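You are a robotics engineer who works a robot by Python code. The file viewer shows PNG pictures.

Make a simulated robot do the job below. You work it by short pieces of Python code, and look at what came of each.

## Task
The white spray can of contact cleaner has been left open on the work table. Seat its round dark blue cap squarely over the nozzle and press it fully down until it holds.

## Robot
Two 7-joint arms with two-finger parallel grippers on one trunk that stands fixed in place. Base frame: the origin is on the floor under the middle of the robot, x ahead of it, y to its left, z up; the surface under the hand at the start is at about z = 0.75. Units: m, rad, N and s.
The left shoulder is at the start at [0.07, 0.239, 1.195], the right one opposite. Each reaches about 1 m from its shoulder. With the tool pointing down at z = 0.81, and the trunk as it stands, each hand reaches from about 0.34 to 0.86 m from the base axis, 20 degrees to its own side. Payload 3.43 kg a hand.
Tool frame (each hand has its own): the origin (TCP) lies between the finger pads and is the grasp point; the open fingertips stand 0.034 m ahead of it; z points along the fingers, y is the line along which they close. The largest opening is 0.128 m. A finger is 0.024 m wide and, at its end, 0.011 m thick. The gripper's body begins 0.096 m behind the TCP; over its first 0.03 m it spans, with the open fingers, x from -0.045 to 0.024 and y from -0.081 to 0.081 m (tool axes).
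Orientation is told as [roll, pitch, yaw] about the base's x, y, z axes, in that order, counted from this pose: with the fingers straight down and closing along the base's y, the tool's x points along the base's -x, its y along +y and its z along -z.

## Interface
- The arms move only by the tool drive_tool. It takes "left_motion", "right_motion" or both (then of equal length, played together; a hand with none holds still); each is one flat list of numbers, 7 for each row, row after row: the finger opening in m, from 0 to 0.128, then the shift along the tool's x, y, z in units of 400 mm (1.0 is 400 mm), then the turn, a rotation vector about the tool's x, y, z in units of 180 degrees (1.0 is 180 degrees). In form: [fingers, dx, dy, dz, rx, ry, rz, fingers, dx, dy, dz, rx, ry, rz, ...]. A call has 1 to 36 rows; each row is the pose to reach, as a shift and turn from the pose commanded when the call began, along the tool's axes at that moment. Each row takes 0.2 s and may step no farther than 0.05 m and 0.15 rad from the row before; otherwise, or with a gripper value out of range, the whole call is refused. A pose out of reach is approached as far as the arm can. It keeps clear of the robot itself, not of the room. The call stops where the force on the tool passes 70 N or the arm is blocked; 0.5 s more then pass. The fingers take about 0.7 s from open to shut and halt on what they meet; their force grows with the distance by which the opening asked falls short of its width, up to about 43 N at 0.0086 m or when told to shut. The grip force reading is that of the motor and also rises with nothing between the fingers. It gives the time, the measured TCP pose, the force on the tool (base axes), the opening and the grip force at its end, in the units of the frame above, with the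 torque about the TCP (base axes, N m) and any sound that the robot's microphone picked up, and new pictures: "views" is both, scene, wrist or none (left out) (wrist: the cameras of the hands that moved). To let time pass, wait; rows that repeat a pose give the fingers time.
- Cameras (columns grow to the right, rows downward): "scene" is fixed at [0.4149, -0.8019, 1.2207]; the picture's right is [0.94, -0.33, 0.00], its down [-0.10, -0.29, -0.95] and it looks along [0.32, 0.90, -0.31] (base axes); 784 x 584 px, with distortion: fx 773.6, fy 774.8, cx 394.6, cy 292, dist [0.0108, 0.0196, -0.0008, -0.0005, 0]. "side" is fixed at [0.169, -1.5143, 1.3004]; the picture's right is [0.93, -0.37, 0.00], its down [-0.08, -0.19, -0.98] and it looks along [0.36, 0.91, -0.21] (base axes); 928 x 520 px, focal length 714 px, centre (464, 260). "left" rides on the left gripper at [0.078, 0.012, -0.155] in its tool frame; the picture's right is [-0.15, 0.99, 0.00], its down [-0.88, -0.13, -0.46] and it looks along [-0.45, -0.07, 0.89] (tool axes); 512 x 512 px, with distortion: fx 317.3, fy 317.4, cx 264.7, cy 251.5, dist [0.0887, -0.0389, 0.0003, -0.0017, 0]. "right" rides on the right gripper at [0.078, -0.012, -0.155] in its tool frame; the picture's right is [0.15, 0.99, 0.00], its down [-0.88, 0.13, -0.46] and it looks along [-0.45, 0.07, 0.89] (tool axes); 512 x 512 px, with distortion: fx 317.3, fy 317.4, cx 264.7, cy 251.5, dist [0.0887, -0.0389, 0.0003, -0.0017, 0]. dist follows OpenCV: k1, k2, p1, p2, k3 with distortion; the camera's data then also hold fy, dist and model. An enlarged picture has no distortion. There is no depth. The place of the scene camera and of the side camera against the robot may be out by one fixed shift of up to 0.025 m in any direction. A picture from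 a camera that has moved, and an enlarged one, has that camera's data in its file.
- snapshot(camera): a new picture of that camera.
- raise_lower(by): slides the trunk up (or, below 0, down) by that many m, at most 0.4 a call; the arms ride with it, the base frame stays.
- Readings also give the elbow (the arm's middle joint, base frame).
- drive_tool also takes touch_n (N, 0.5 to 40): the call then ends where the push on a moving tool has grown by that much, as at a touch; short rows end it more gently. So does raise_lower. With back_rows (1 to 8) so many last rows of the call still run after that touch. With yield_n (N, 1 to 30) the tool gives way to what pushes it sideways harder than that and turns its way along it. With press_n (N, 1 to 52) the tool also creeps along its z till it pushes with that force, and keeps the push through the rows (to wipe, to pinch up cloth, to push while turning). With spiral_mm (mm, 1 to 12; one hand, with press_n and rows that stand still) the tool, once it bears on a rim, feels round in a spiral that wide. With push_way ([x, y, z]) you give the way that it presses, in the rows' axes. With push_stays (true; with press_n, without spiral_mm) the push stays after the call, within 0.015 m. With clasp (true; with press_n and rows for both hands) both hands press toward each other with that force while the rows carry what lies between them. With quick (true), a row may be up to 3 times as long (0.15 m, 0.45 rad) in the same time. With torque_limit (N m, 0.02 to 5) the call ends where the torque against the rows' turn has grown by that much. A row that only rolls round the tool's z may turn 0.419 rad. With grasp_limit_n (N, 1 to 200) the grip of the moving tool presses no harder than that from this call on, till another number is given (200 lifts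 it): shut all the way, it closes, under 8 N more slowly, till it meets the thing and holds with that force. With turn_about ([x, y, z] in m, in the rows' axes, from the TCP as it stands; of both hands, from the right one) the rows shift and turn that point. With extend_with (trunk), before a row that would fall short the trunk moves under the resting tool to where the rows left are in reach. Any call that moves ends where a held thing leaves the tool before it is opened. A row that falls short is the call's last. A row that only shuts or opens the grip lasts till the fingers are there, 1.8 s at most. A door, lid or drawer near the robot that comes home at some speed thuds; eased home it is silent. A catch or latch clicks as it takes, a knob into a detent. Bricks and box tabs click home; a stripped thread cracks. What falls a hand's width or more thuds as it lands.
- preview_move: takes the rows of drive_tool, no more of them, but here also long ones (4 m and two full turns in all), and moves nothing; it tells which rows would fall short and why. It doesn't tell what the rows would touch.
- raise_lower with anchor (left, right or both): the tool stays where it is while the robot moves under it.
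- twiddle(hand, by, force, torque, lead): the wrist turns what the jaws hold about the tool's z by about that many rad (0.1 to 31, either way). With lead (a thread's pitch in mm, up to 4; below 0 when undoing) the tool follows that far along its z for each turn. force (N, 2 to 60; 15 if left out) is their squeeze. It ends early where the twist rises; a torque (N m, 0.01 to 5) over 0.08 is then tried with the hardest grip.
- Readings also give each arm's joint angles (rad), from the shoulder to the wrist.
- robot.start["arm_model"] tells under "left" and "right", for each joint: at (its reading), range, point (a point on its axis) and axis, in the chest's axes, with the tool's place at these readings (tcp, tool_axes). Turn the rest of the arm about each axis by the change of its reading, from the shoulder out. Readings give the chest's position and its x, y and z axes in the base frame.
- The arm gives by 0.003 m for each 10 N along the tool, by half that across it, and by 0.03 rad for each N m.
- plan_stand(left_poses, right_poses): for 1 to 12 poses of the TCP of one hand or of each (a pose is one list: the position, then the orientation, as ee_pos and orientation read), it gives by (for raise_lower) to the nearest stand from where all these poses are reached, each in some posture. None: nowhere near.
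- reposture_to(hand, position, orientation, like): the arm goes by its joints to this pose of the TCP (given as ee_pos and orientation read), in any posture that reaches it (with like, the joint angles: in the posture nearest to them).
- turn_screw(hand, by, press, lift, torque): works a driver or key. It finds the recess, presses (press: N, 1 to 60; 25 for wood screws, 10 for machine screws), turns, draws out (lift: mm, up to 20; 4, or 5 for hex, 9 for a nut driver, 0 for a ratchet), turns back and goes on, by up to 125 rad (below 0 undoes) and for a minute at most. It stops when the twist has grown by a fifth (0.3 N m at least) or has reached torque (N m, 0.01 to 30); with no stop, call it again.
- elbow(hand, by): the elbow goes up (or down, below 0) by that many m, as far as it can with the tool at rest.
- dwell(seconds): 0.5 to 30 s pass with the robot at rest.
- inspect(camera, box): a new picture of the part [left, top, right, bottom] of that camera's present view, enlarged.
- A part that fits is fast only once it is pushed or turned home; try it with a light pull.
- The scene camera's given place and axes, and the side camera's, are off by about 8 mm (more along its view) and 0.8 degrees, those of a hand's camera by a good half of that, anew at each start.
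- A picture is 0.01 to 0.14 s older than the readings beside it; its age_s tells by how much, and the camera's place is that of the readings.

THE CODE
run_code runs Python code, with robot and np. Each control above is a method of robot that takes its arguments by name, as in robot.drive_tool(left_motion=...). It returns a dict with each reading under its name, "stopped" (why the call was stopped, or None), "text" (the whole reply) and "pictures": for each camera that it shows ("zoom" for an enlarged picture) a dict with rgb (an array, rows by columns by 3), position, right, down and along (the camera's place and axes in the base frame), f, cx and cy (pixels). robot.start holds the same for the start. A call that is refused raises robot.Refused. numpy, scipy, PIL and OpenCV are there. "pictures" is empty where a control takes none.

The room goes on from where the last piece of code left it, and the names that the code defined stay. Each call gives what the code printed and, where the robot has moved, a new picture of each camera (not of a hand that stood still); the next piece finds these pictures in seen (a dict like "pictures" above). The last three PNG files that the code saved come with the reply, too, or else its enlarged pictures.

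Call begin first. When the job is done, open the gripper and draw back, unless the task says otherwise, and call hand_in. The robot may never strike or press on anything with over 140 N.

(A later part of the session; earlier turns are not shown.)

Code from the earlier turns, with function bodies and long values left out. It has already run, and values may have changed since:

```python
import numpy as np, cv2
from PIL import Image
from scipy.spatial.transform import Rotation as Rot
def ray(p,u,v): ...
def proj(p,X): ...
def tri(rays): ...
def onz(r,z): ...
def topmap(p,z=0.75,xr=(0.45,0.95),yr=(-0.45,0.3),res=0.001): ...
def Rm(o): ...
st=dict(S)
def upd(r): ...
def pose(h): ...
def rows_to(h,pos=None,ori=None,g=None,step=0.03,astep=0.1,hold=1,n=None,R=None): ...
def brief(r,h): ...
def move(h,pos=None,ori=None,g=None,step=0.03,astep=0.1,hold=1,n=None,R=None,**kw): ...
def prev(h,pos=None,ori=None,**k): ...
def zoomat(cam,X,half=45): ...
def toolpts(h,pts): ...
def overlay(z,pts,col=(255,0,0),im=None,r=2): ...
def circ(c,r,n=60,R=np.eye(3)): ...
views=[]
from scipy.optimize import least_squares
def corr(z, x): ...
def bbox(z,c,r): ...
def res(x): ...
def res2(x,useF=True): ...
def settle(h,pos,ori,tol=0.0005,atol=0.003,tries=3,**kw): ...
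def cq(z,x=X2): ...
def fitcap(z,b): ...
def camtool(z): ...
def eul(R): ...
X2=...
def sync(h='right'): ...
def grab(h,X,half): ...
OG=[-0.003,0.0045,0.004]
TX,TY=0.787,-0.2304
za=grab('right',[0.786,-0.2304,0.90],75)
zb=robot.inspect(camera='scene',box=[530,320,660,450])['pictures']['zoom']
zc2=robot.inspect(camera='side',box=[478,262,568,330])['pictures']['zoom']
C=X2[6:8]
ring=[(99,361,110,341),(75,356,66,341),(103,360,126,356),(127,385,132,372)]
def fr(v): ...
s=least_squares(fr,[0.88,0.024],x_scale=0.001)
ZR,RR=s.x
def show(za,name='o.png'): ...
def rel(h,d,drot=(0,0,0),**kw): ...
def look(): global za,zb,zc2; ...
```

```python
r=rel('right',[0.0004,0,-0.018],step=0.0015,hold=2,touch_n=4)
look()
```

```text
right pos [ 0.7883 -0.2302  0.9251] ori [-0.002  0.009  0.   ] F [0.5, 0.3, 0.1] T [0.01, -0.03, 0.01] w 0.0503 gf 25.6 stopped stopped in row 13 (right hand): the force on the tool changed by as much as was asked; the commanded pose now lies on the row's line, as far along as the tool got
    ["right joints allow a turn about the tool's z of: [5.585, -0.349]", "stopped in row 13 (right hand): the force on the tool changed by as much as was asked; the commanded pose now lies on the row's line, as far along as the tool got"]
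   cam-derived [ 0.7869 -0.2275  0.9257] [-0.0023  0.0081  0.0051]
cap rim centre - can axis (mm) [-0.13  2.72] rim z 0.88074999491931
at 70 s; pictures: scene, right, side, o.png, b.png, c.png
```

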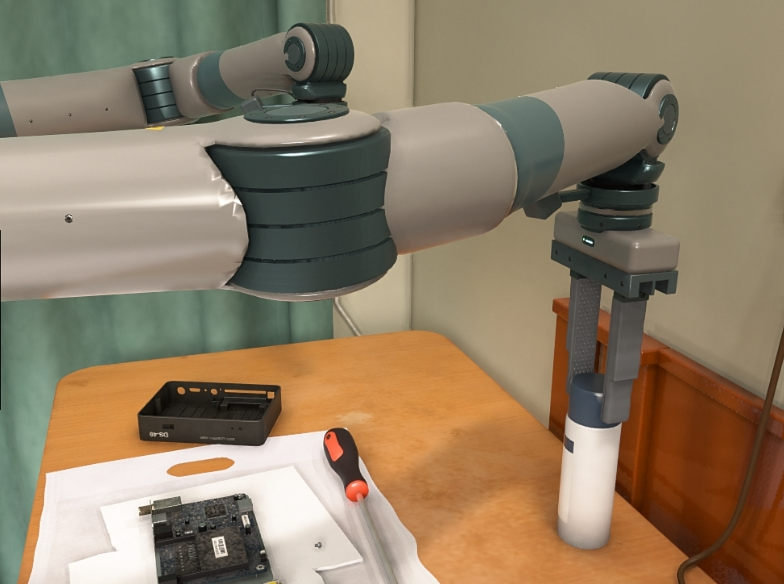

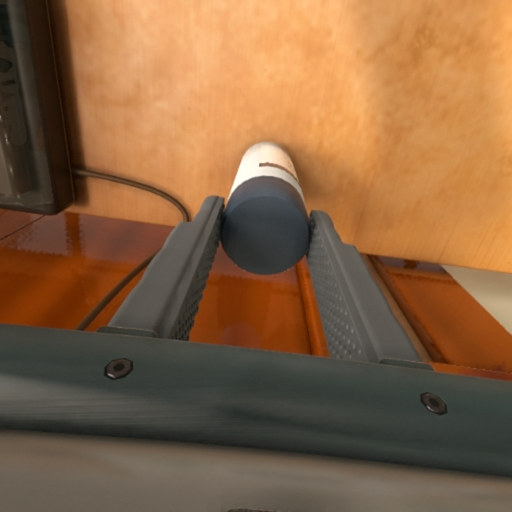

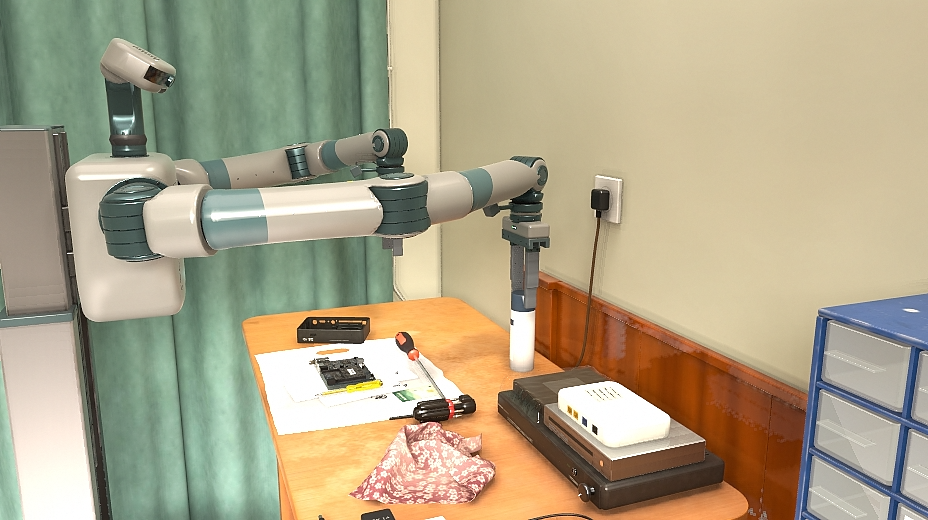

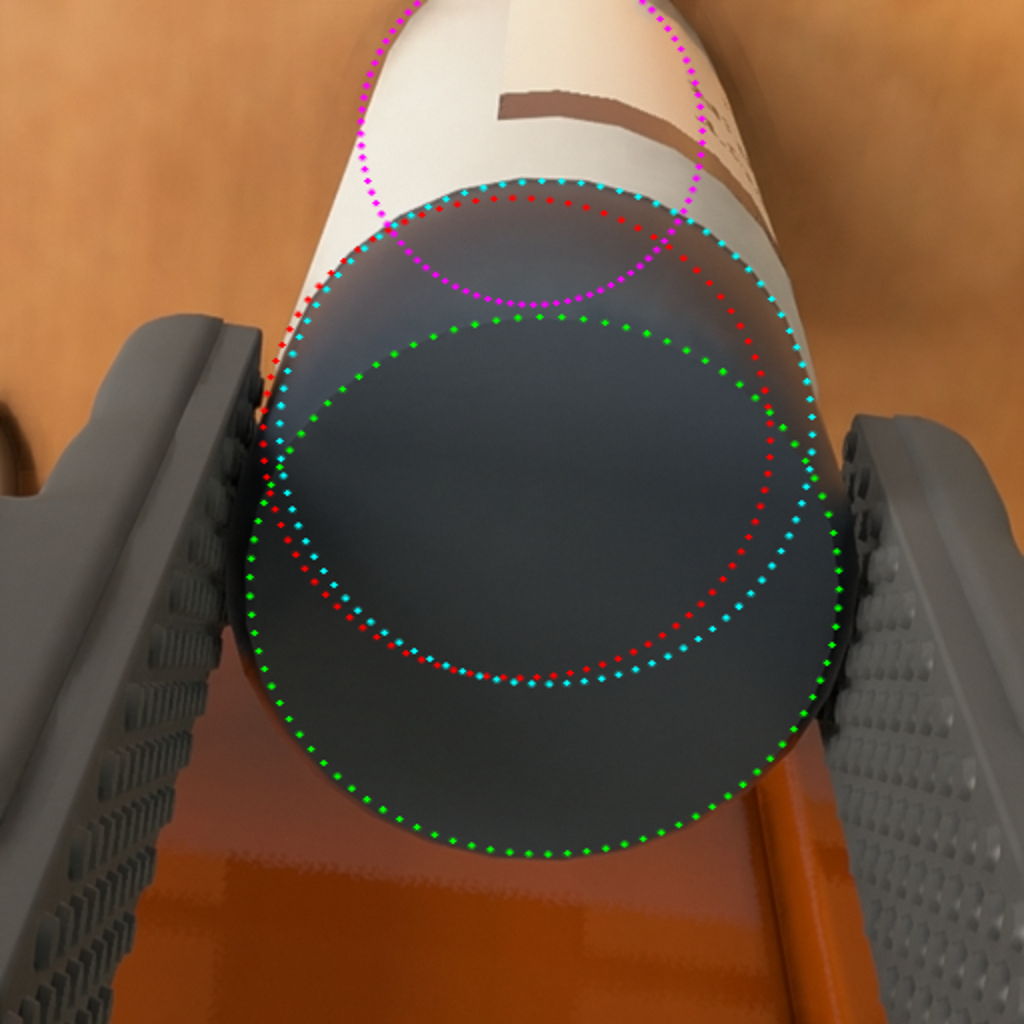

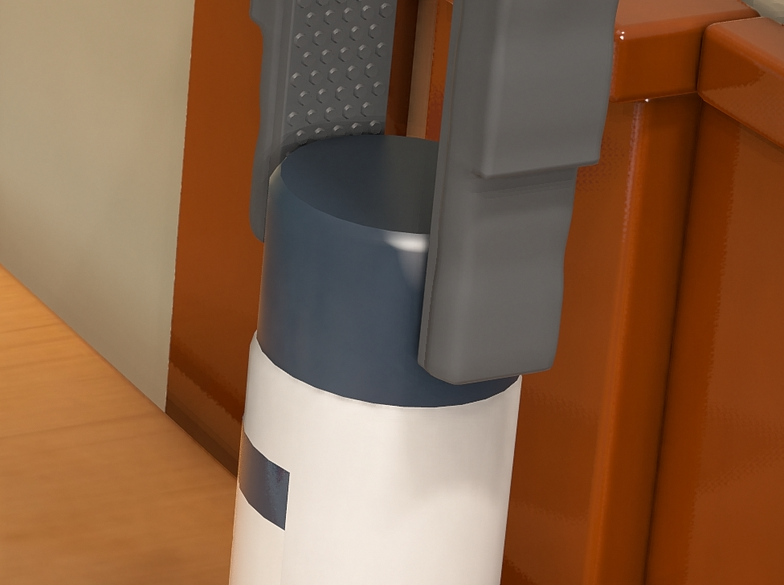

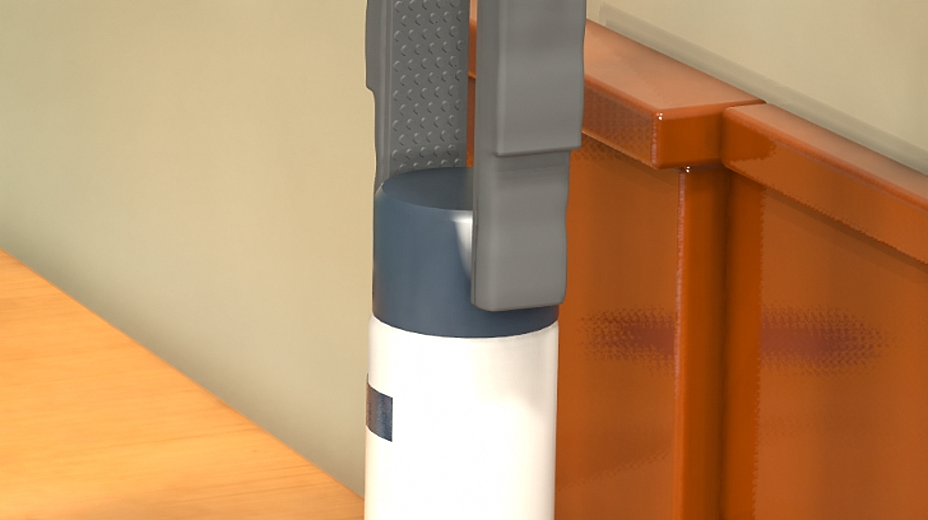

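```python
r=rel('right',[-0.0005,0,0],hold=2)
r=upd(robot.drive_tool(right_motion=[0.0,0,0,0,0,0,0]*12,press_n=20)); print(r['text'])
look()
```

```text
right pos [ 0.788  -0.2302  0.9258] ori [-0.002  0.009  0.002] F [-0.8, 1.3, 0.3] T [-0.01, -0.01, 0.01] w 0.0503 gf 25.8 stopped None
    ["right joints allow a turn about the tool's z of: [5.585, -0.349]"]
clock: 72.9
left_ee_pos: [0.6203, 0.1754, 0.9712]
left_orientation: [-0.003, -0.004, -0.002]
left_wrist_force: [-0.1, 0.3, 0.0]
left_mean force: [0.11, 0.07, 0.04]
left_torque: [-0.01, 0.0, 0.03]
left_grip_width: 0.0845
left_finger_force: 0.0
left_joint angles: [1.663, 0.604, -1.431, 1.696, 1.669, -1.745, 1.105]
left_elbow: [0.4377, 0.4567, 1.1467]
right_ee_pos: [0.7875, -0.2299, 0.9256]
right_orientation: [0.0, -0.001, 0.001]
right_wrist_force: [1.2, -1.1, 20.7]
right_mean force: [0.6, -1.13, 17.56]
right_torque: [-0.06, -0.03, 0.04]
right_grip_width: 0.0503
right_finger_force: 25.6
right_joint angles: [1.634, 0.389, -1.531, 0.916, -1.566, 1.655, -2.615]
right_elbow: [0.4772, -0.3712, 1.1348]
right joints allow a turn about the tool's z of: [5.585, -0.349]
trunk travel left (down, up): [-0.587, 0.353]
chest position: [0.0029, 0.0012, 1.1059]
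chest axes: [[1.0, 0.0, -0.0029], [0.0, 1.0, -0.0006], [0.0029, 0.0006, 1.0]]
heard: snap
   cam-derived [ 0.7866 -0.2279  0.9258] [-0.001  -0.0004  0.0032]
cap rim centre - can axis (mm) [-0.01  2.33] rim z 0.8808176480780833
at 73 s; pictures: scene, side, o.png, b.png, c.png
```

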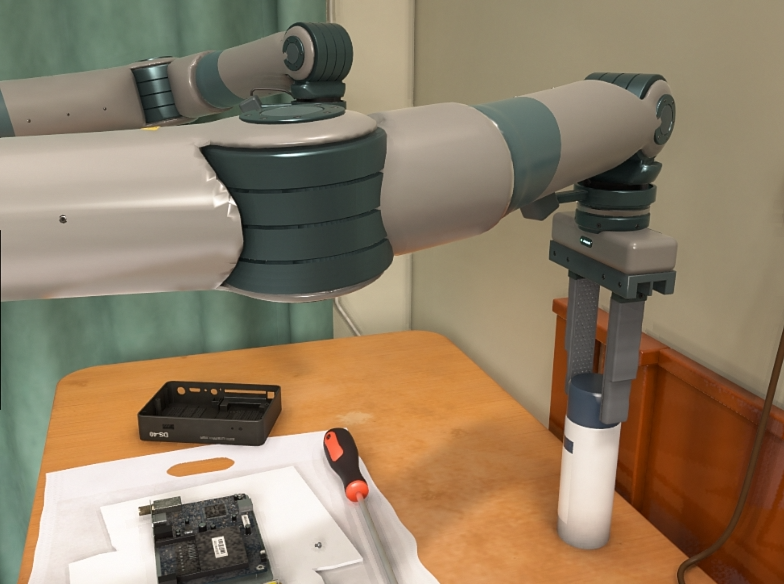

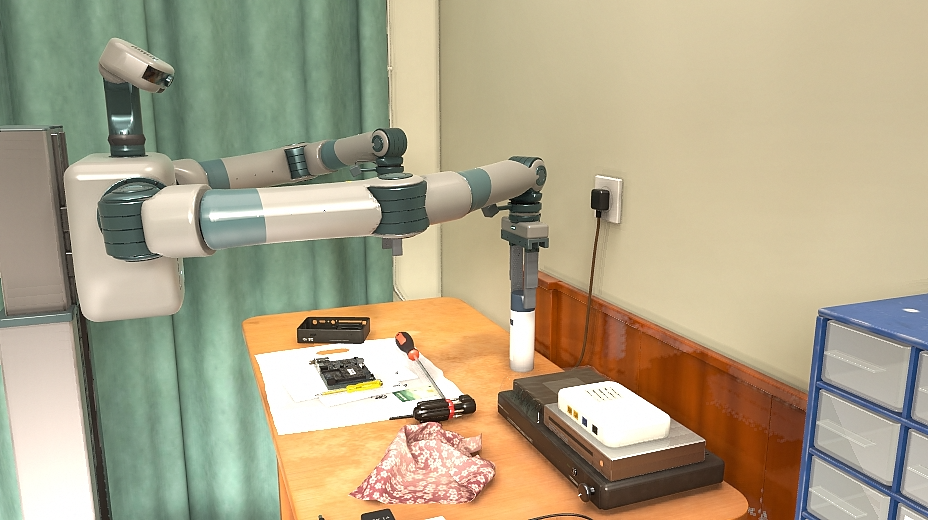

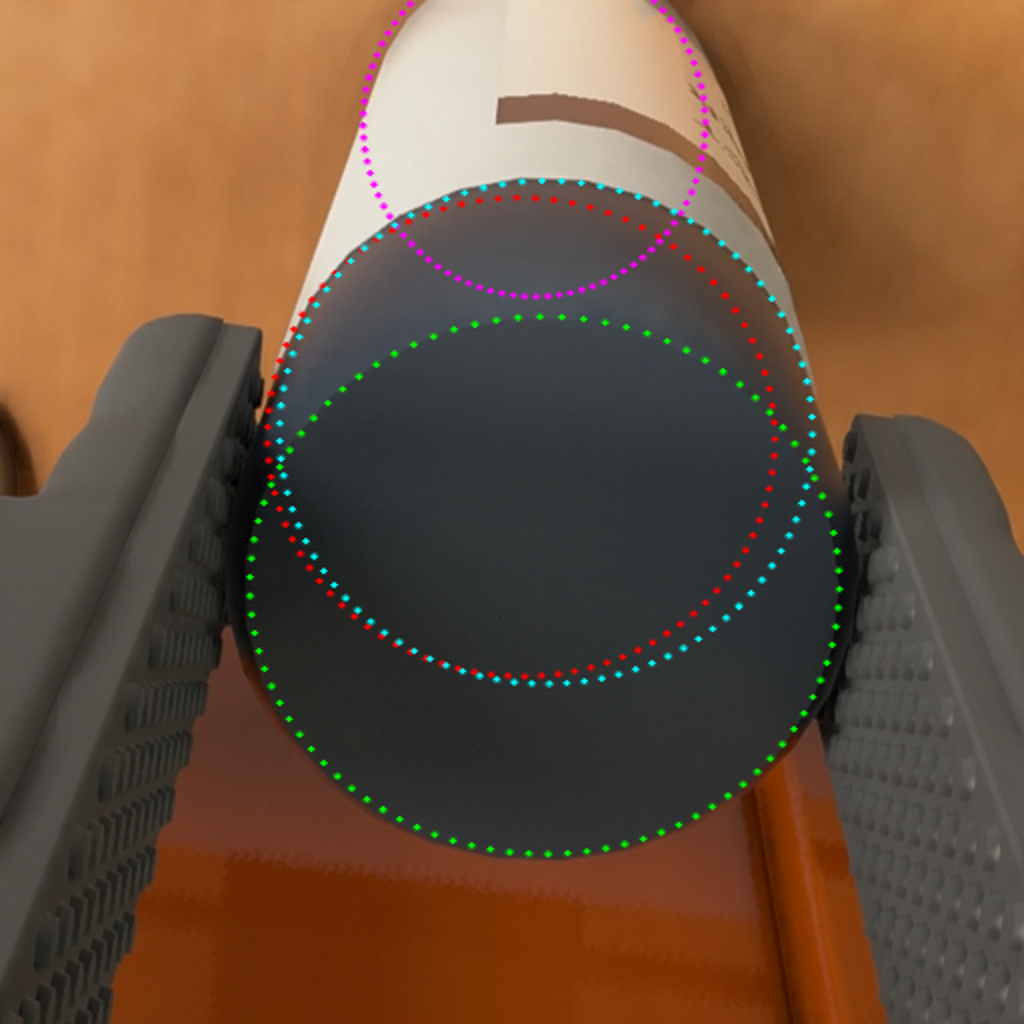

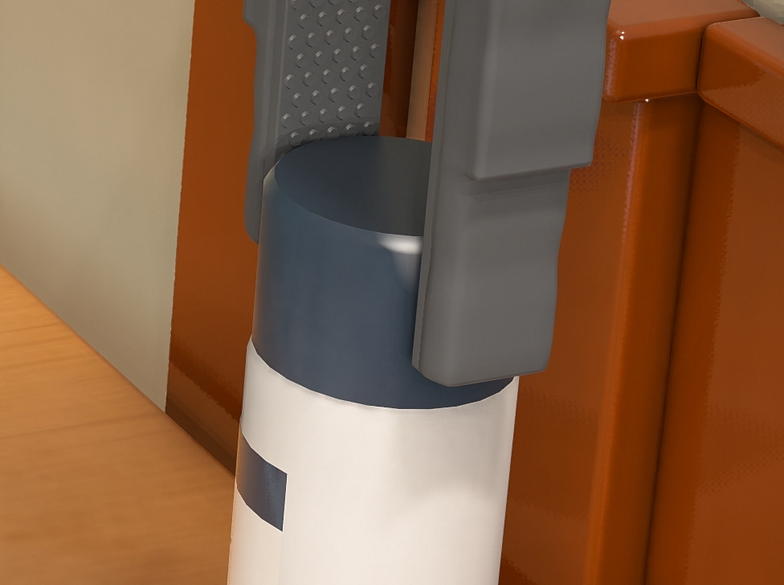

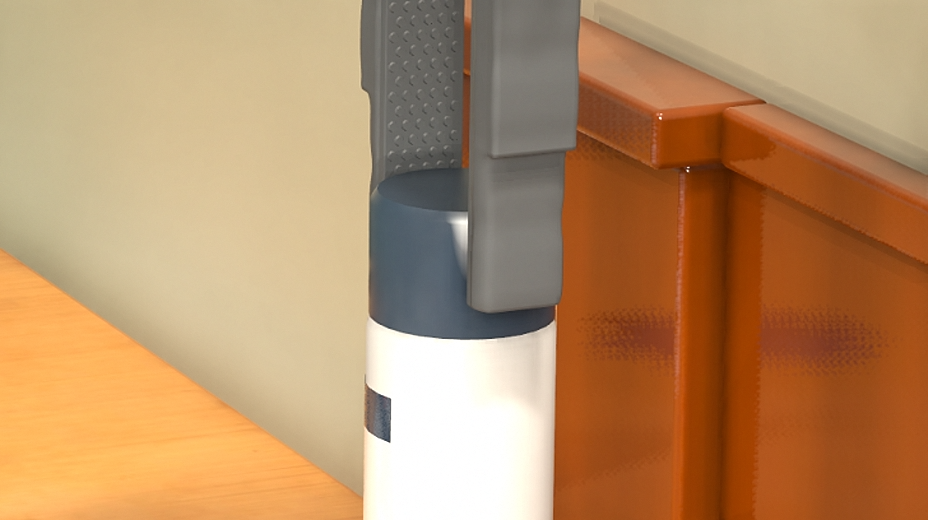

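```python
r=upd(robot.dwell(seconds=0.6)); print(r['right_mean force'] if 'right_mean force' in r else '', r['right_wrist_force'],r['right_ee_pos'])
ref=robot.inspect(camera='side',box=[470,275,580,385])['pictures']['zoom']
for i in range(8):
    r=rel('right',[0,0,0.002],step=0.001,hold=3)
    f=r.get('right_mean force'); print('   mean',f)
    if r['right_ee_pos'][2]>0.9295: break
r=upd(robot.dwell(seconds=1.0)); print(r.get('right_mean force'), r['right_wrist_force'],r['right_ee_pos'])
up=robot.inspect(camera='side',box=[470,275,580,385])['pictures']['zoom']
Image.fromarray(np.hstack([ref['rgb'][:,300:630],up['rgb'][:,300:630]])).resize((1320,1040),Image.BICUBIC).save('o.png')
```

```text
[1.01, -1.51, 19.66] [1.0, -1.5, 20.2] [0.7875, -0.2299, 0.9256]
right pos [ 0.7871 -0.2298  0.924 ] ori [ 0.    -0.001  0.001] F [1.0, -0.6, 15.5] T [-0.07, -0.04, 0.01] w 0.0503 gf 24.9 stopped None
    ["right joints allow a turn about the tool's z of: [5.585, -0.349]"]
   mean [1.53, -1.05, 16.03]
right pos [ 0.7874 -0.2299  0.9241] ori [0.001 0.001 0.001] F [-0.3, -0.2, 12.8] T [-0.01, -0.01, 0.0] w 0.0503 gf 25.8 stopped None
    ["right joints allow a turn about the tool's z of: [5.585, -0.349]"]
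   mean [0.01, -0.58, 12.57]
right pos [ 0.7875 -0.2299  0.9241] ori [0.001 0.003 0.002] F [-1.2, -0.1, 9.2] T [0.01, -0.01, -0.03] w 0.0503 gf 25.1 stopped None
    ["right joints allow a turn about the tool's z of: [5.585, -0.349]"]
   mean [-0.56, -0.47, 8.86]
right pos [ 0.7873 -0.2299  0.9242] ori [0.001 0.001 0.002] F [0.7, -0.1, 5.5] T [0.06, -0.1, -0.02] w 0.0503 gf 26.3 stopped None
    ["right joints allow a turn about the tool's z of: [5.585, -0.349]"]
   mean [0.18, 0.01, 5.48]
right pos [ 0.7883 -0.2296  0.9259] ori [-0.002  0.007  0.001] F [-0.4, -0.4, 2.1] T [-0.04, -0.01, -0.02] w 0.0503 gf 25.5 stopped None
    ["right joints allow a turn about the tool's z of: [5.585, -0.349]"]
   mean [-0.49, -0.54, 2.43]
right pos [ 0.7878 -0.2297  0.9261] ori [-0.002  0.008  0.001] F [0.8, 0.6, -2.0] T [0.02, 0.01, -0.03] w 0.0503 gf 25.6 stopped None
    ["right joints allow a turn about the tool's z of: [5.585, -0.349]"]
   mean [0.33, 0.07, -1.51]
right pos [ 0.7885 -0.2295  0.9274] ori [-0.002  0.007  0.001] F [0.3, -0.4, -2.7] T [0.01, 0.01, 0.0] w 0.0503 gf 25.4 stopped None
    ["right joints allow a turn about the tool's z of: [5.585, -0.349]"]
   mean [-0.11, -0.05, -1.94]
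right pos [ 0.7881 -0.2298  0.9293] ori [-0.002  0.007  0.001] F [0.8, -0.5, -2.1] T [-0.05, -0.01, -0.01] w 0.0503 gf 25.3 stopped None
    ["right joints allow a turn about the tool's z of: [5.585, -0.349]"]
   mean [0.01, -0.24, -2.07]
[0.1, 0.12, -1.93] [0.5, 0.3, -3.2] [0.7881, -0.2298, 0.9292]
at 85 s; pictures: scene, right, side, o.png
```

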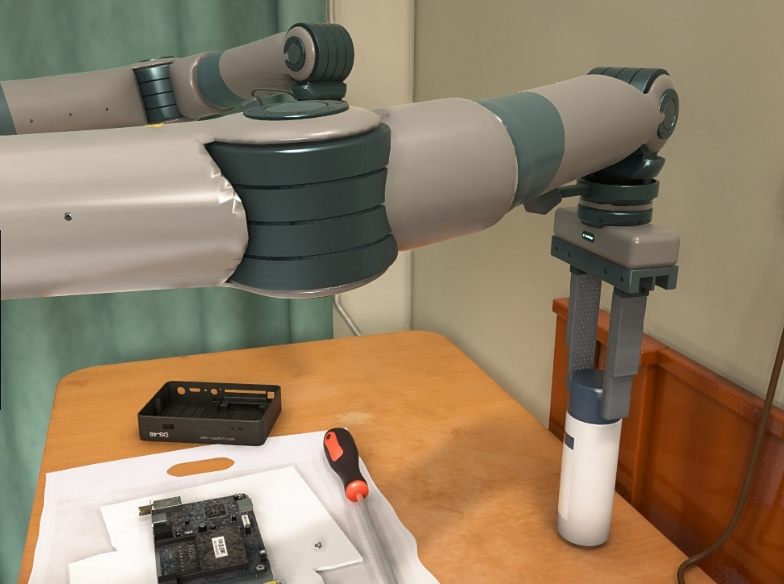

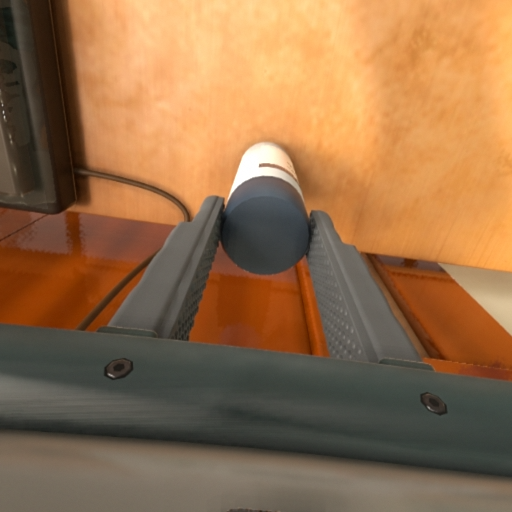

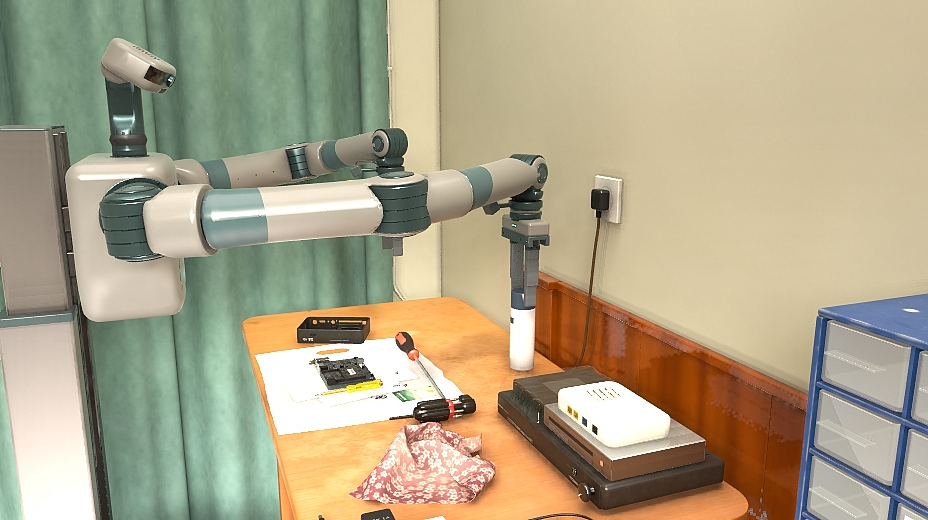

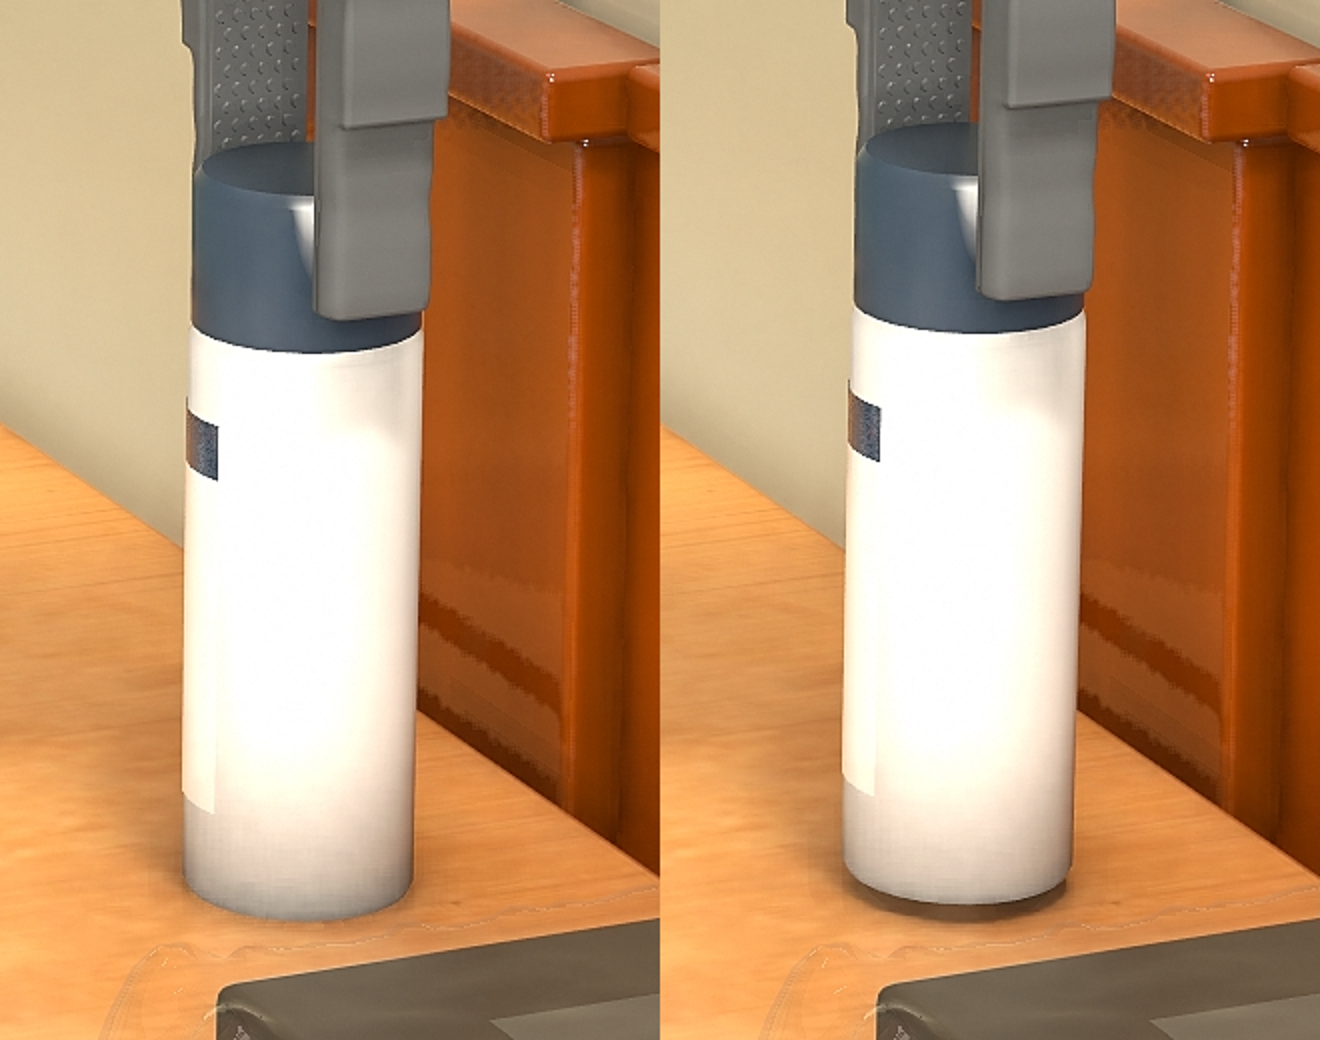

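```python
r=rel('right',[0,0,-0.008],step=0.001,hold=2,touch_n=4)
r=upd(robot.drive_tool(right_motion=[0.0,0,0,0,0,0,0]*10,press_n=28)); brief(r,'right'); print([l for l in r['text'].split('\n') if 'heard' in l or 'leant' in l])
for i in range(10):
    f=r.get('right_mean force') if i else r['right_wrist_force']
    if f[2]<2.5: break
    r=rel('right',[0,0,float(np.clip((f[2]-1)/1.8*0.001*0.8,0.0008,0.008))],step=0.002,hold=3); print('   mean',r.get('right_mean force'))
r=move('right',g=0.09,hold=3)
z=robot.inspect(camera='scene',box=[510,360,670,560])
```

```text
right pos [ 0.7879 -0.2302  0.9266] ori [0.    0.007 0.003] F [-0.1, -0.5, 0.9] T [0.01, 0.02, -0.03] w 0.0503 gf 25.6 stopped stopped in row 10 (right hand): the force on the tool changed by as much as was asked; the commanded pose now lies on the row's line, as far along as the tool got
    ["right joints allow a turn about the tool's z of: [5.585, -0.349]", "stopped in row 10 (right hand): the force on the tool changed by as much as was asked; the commanded pose now lies on the row's line, as far along as the tool got"]
right pos [ 0.7885 -0.23    0.9244] ori [-0.002 -0.001  0.002] F [-1.3, -2.5, 27.5] T [-0.12, 0.12, 0.0] w 0.0503 gf 25.5 stopped None
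[]
right pos [ 0.7889 -0.2299  0.9245] ori [-0.005  0.003  0.003] F [-1.9, -1.5, 12.6] T [-0.02, -0.02, -0.01] w 0.0503 gf 25.6 stopped None
    ["right joints allow a turn about the tool's z of: [5.585, -0.349]"]
   mean [-1.88, -1.47, 14.49]
right pos [ 0.7884 -0.2301  0.9263] ori [-0.002  0.008  0.002] F [-0.7, -0.6, 3.8] T [-0.03, 0.0, -0.01] w 0.0503 gf 25.8 stopped None
    ["right joints allow a turn about the tool's z of: [5.585, -0.349]"]
   mean [-0.75, -0.23, 4.22]
right pos [ 0.7881 -0.2296  0.9263] ori [-0.002  0.005  0.002] F [1.0, -1.0, 0.4] T [-0.1, -0.07, -0.01] w 0.0503 gf 25.4 stopped None
    ["right joints allow a turn about the tool's z of: [5.585, -0.349]"]
   mean [-0.01, -0.47, 0.04]
right pos [ 0.7884 -0.23    0.9264] ori [-0.002  0.005  0.002] F [-1.1, -0.5, -0.4] T [-0.02, 0.02, 0.0] w 0.0902 gf 0.1 stopped None
    ["right joints allow a turn about the tool's z of: [5.585, -0.349]"]
at 95 s; pictures: scene, right, side, 194_zoom.png
```

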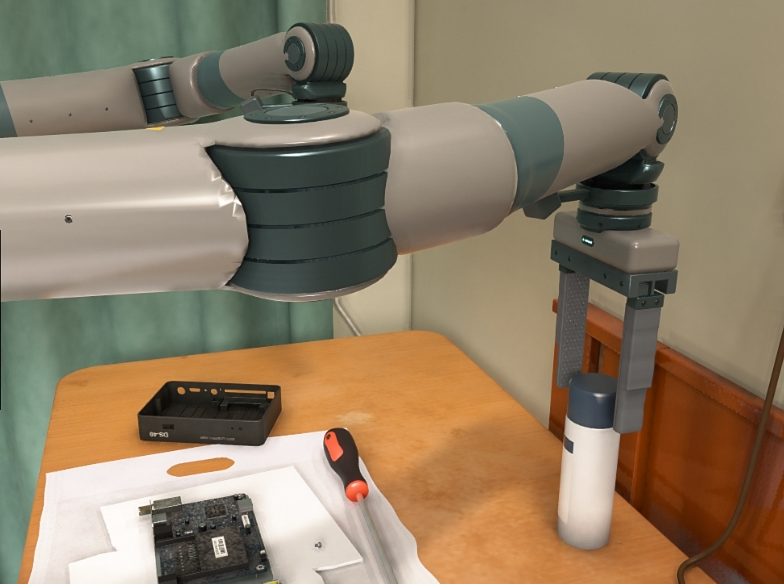

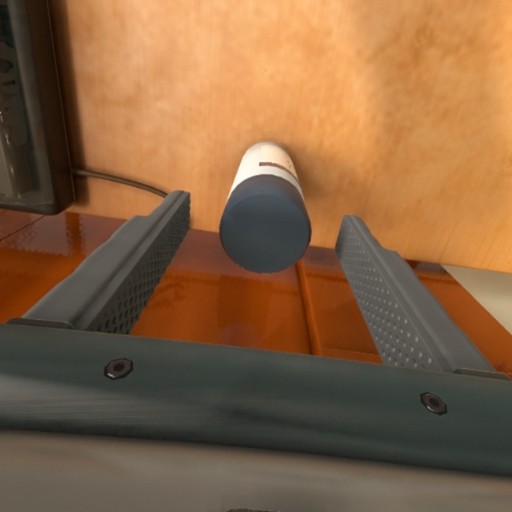

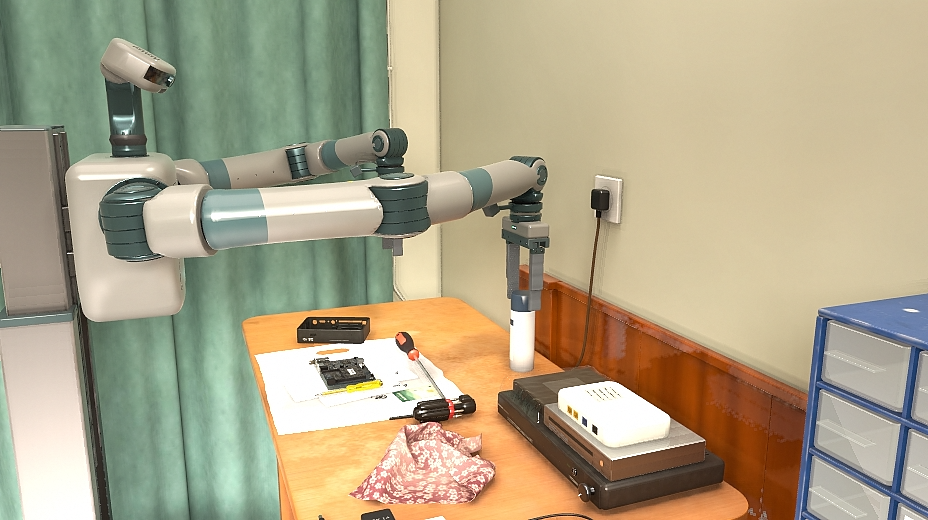

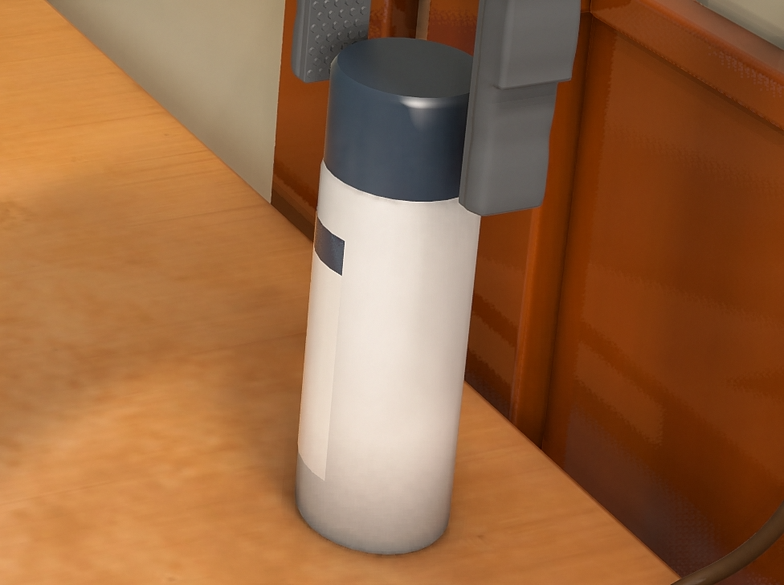

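```python
r=rel('right',[-0.003,0,0.075],step=0.02,hold=1)
r=move('right',[0.67,-0.24,1.03],[0,0,0],g=0.128,step=0.03,hold=2); print(r['right_elbow'],r['left_elbow'])
r=upd(robot.dwell(seconds=2)); print([l for l in r['text'].split('\n') if 'heard' in l or 'leant' in l])
a=robot.inspect(camera='scene',box=[520,360,660,560])
b=robot.inspect(camera='side',box=[470,275,580,385])
c=zoomat('right',[0.786,-0.23,0.88],45)
```

```text
right pos [ 0.7849 -0.2299  1.0008] ori [-0.003  0.006  0.002] F [0.5, 0.1, 0.0] T [0.0, -0.01, 0.03] w 0.0902 gf 0.1 stopped None
    ["right joints allow a turn about the tool's z of: [5.585, -0.349]"]
right pos [ 0.669  -0.2387  1.0298] ori [0.    0.    0.003] F [-2.1, 0.1, 0.7] T [0.0, 0.0, 0.03] w 0.1278 gf 0.1 stopped None
    ["right joints allow a turn about the tool's z of: [5.411, -0.698]"]
[0.4238, -0.467, 1.1934] [0.4398, 0.4594, 1.1451]
[]
at 100 s; pictures: scene, right, side, 199_zoom.png, 200_zoom.png, 202_zoom.png
```

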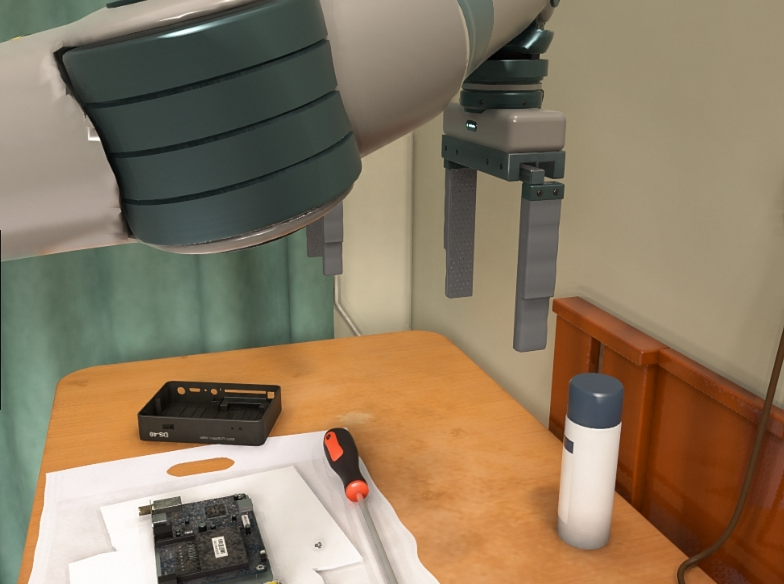

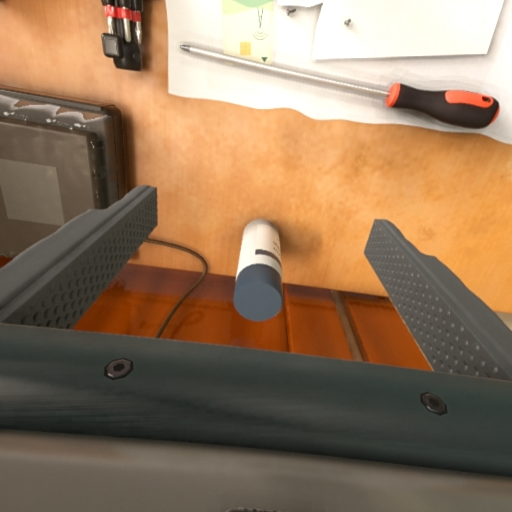

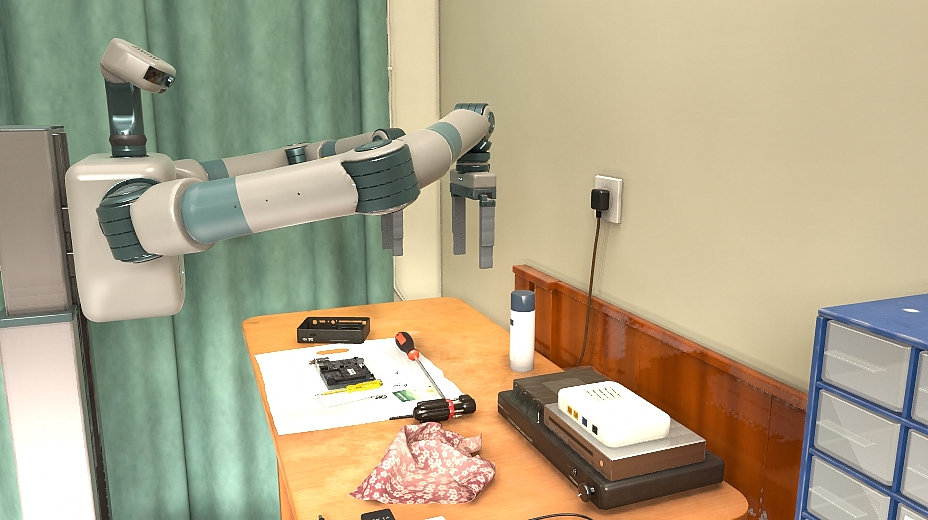

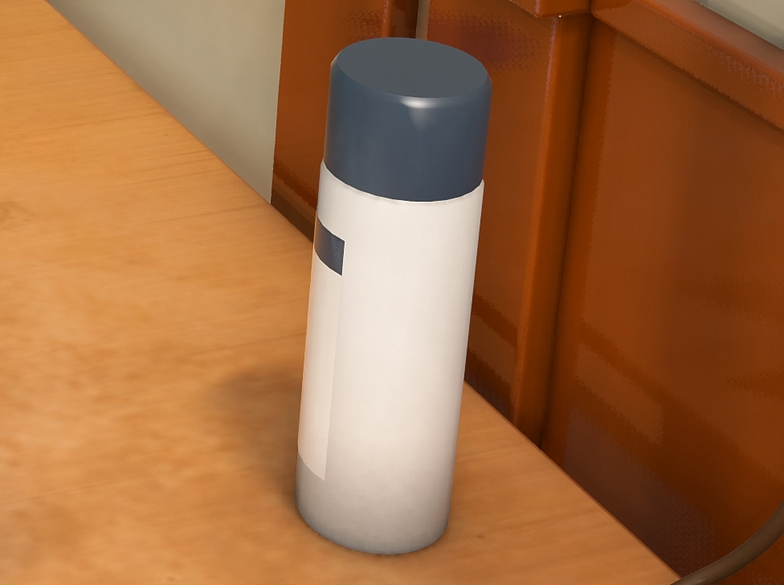

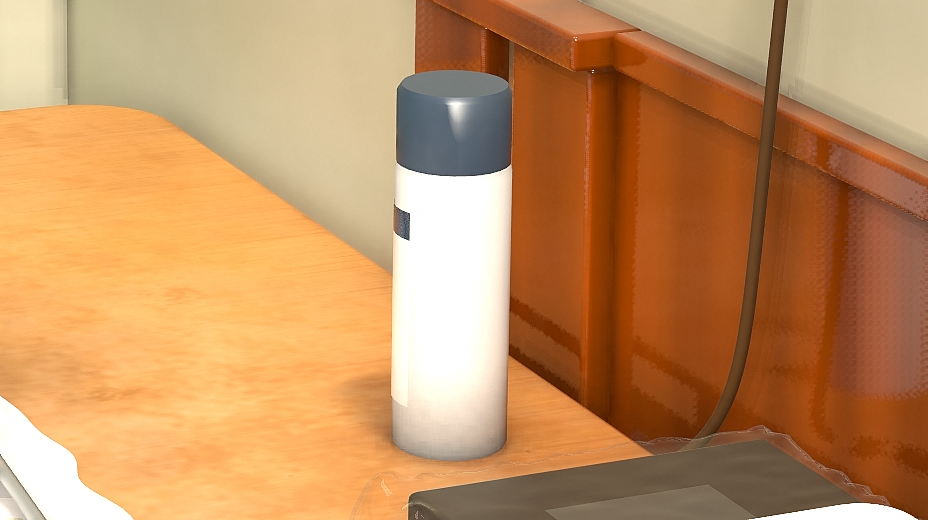

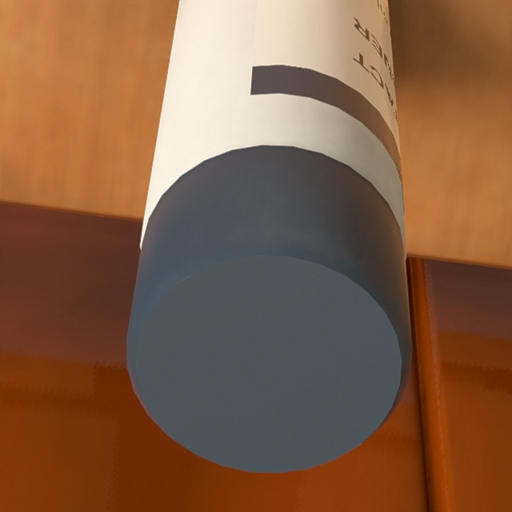

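Request:
hand_in()

```text
Handed in.
```

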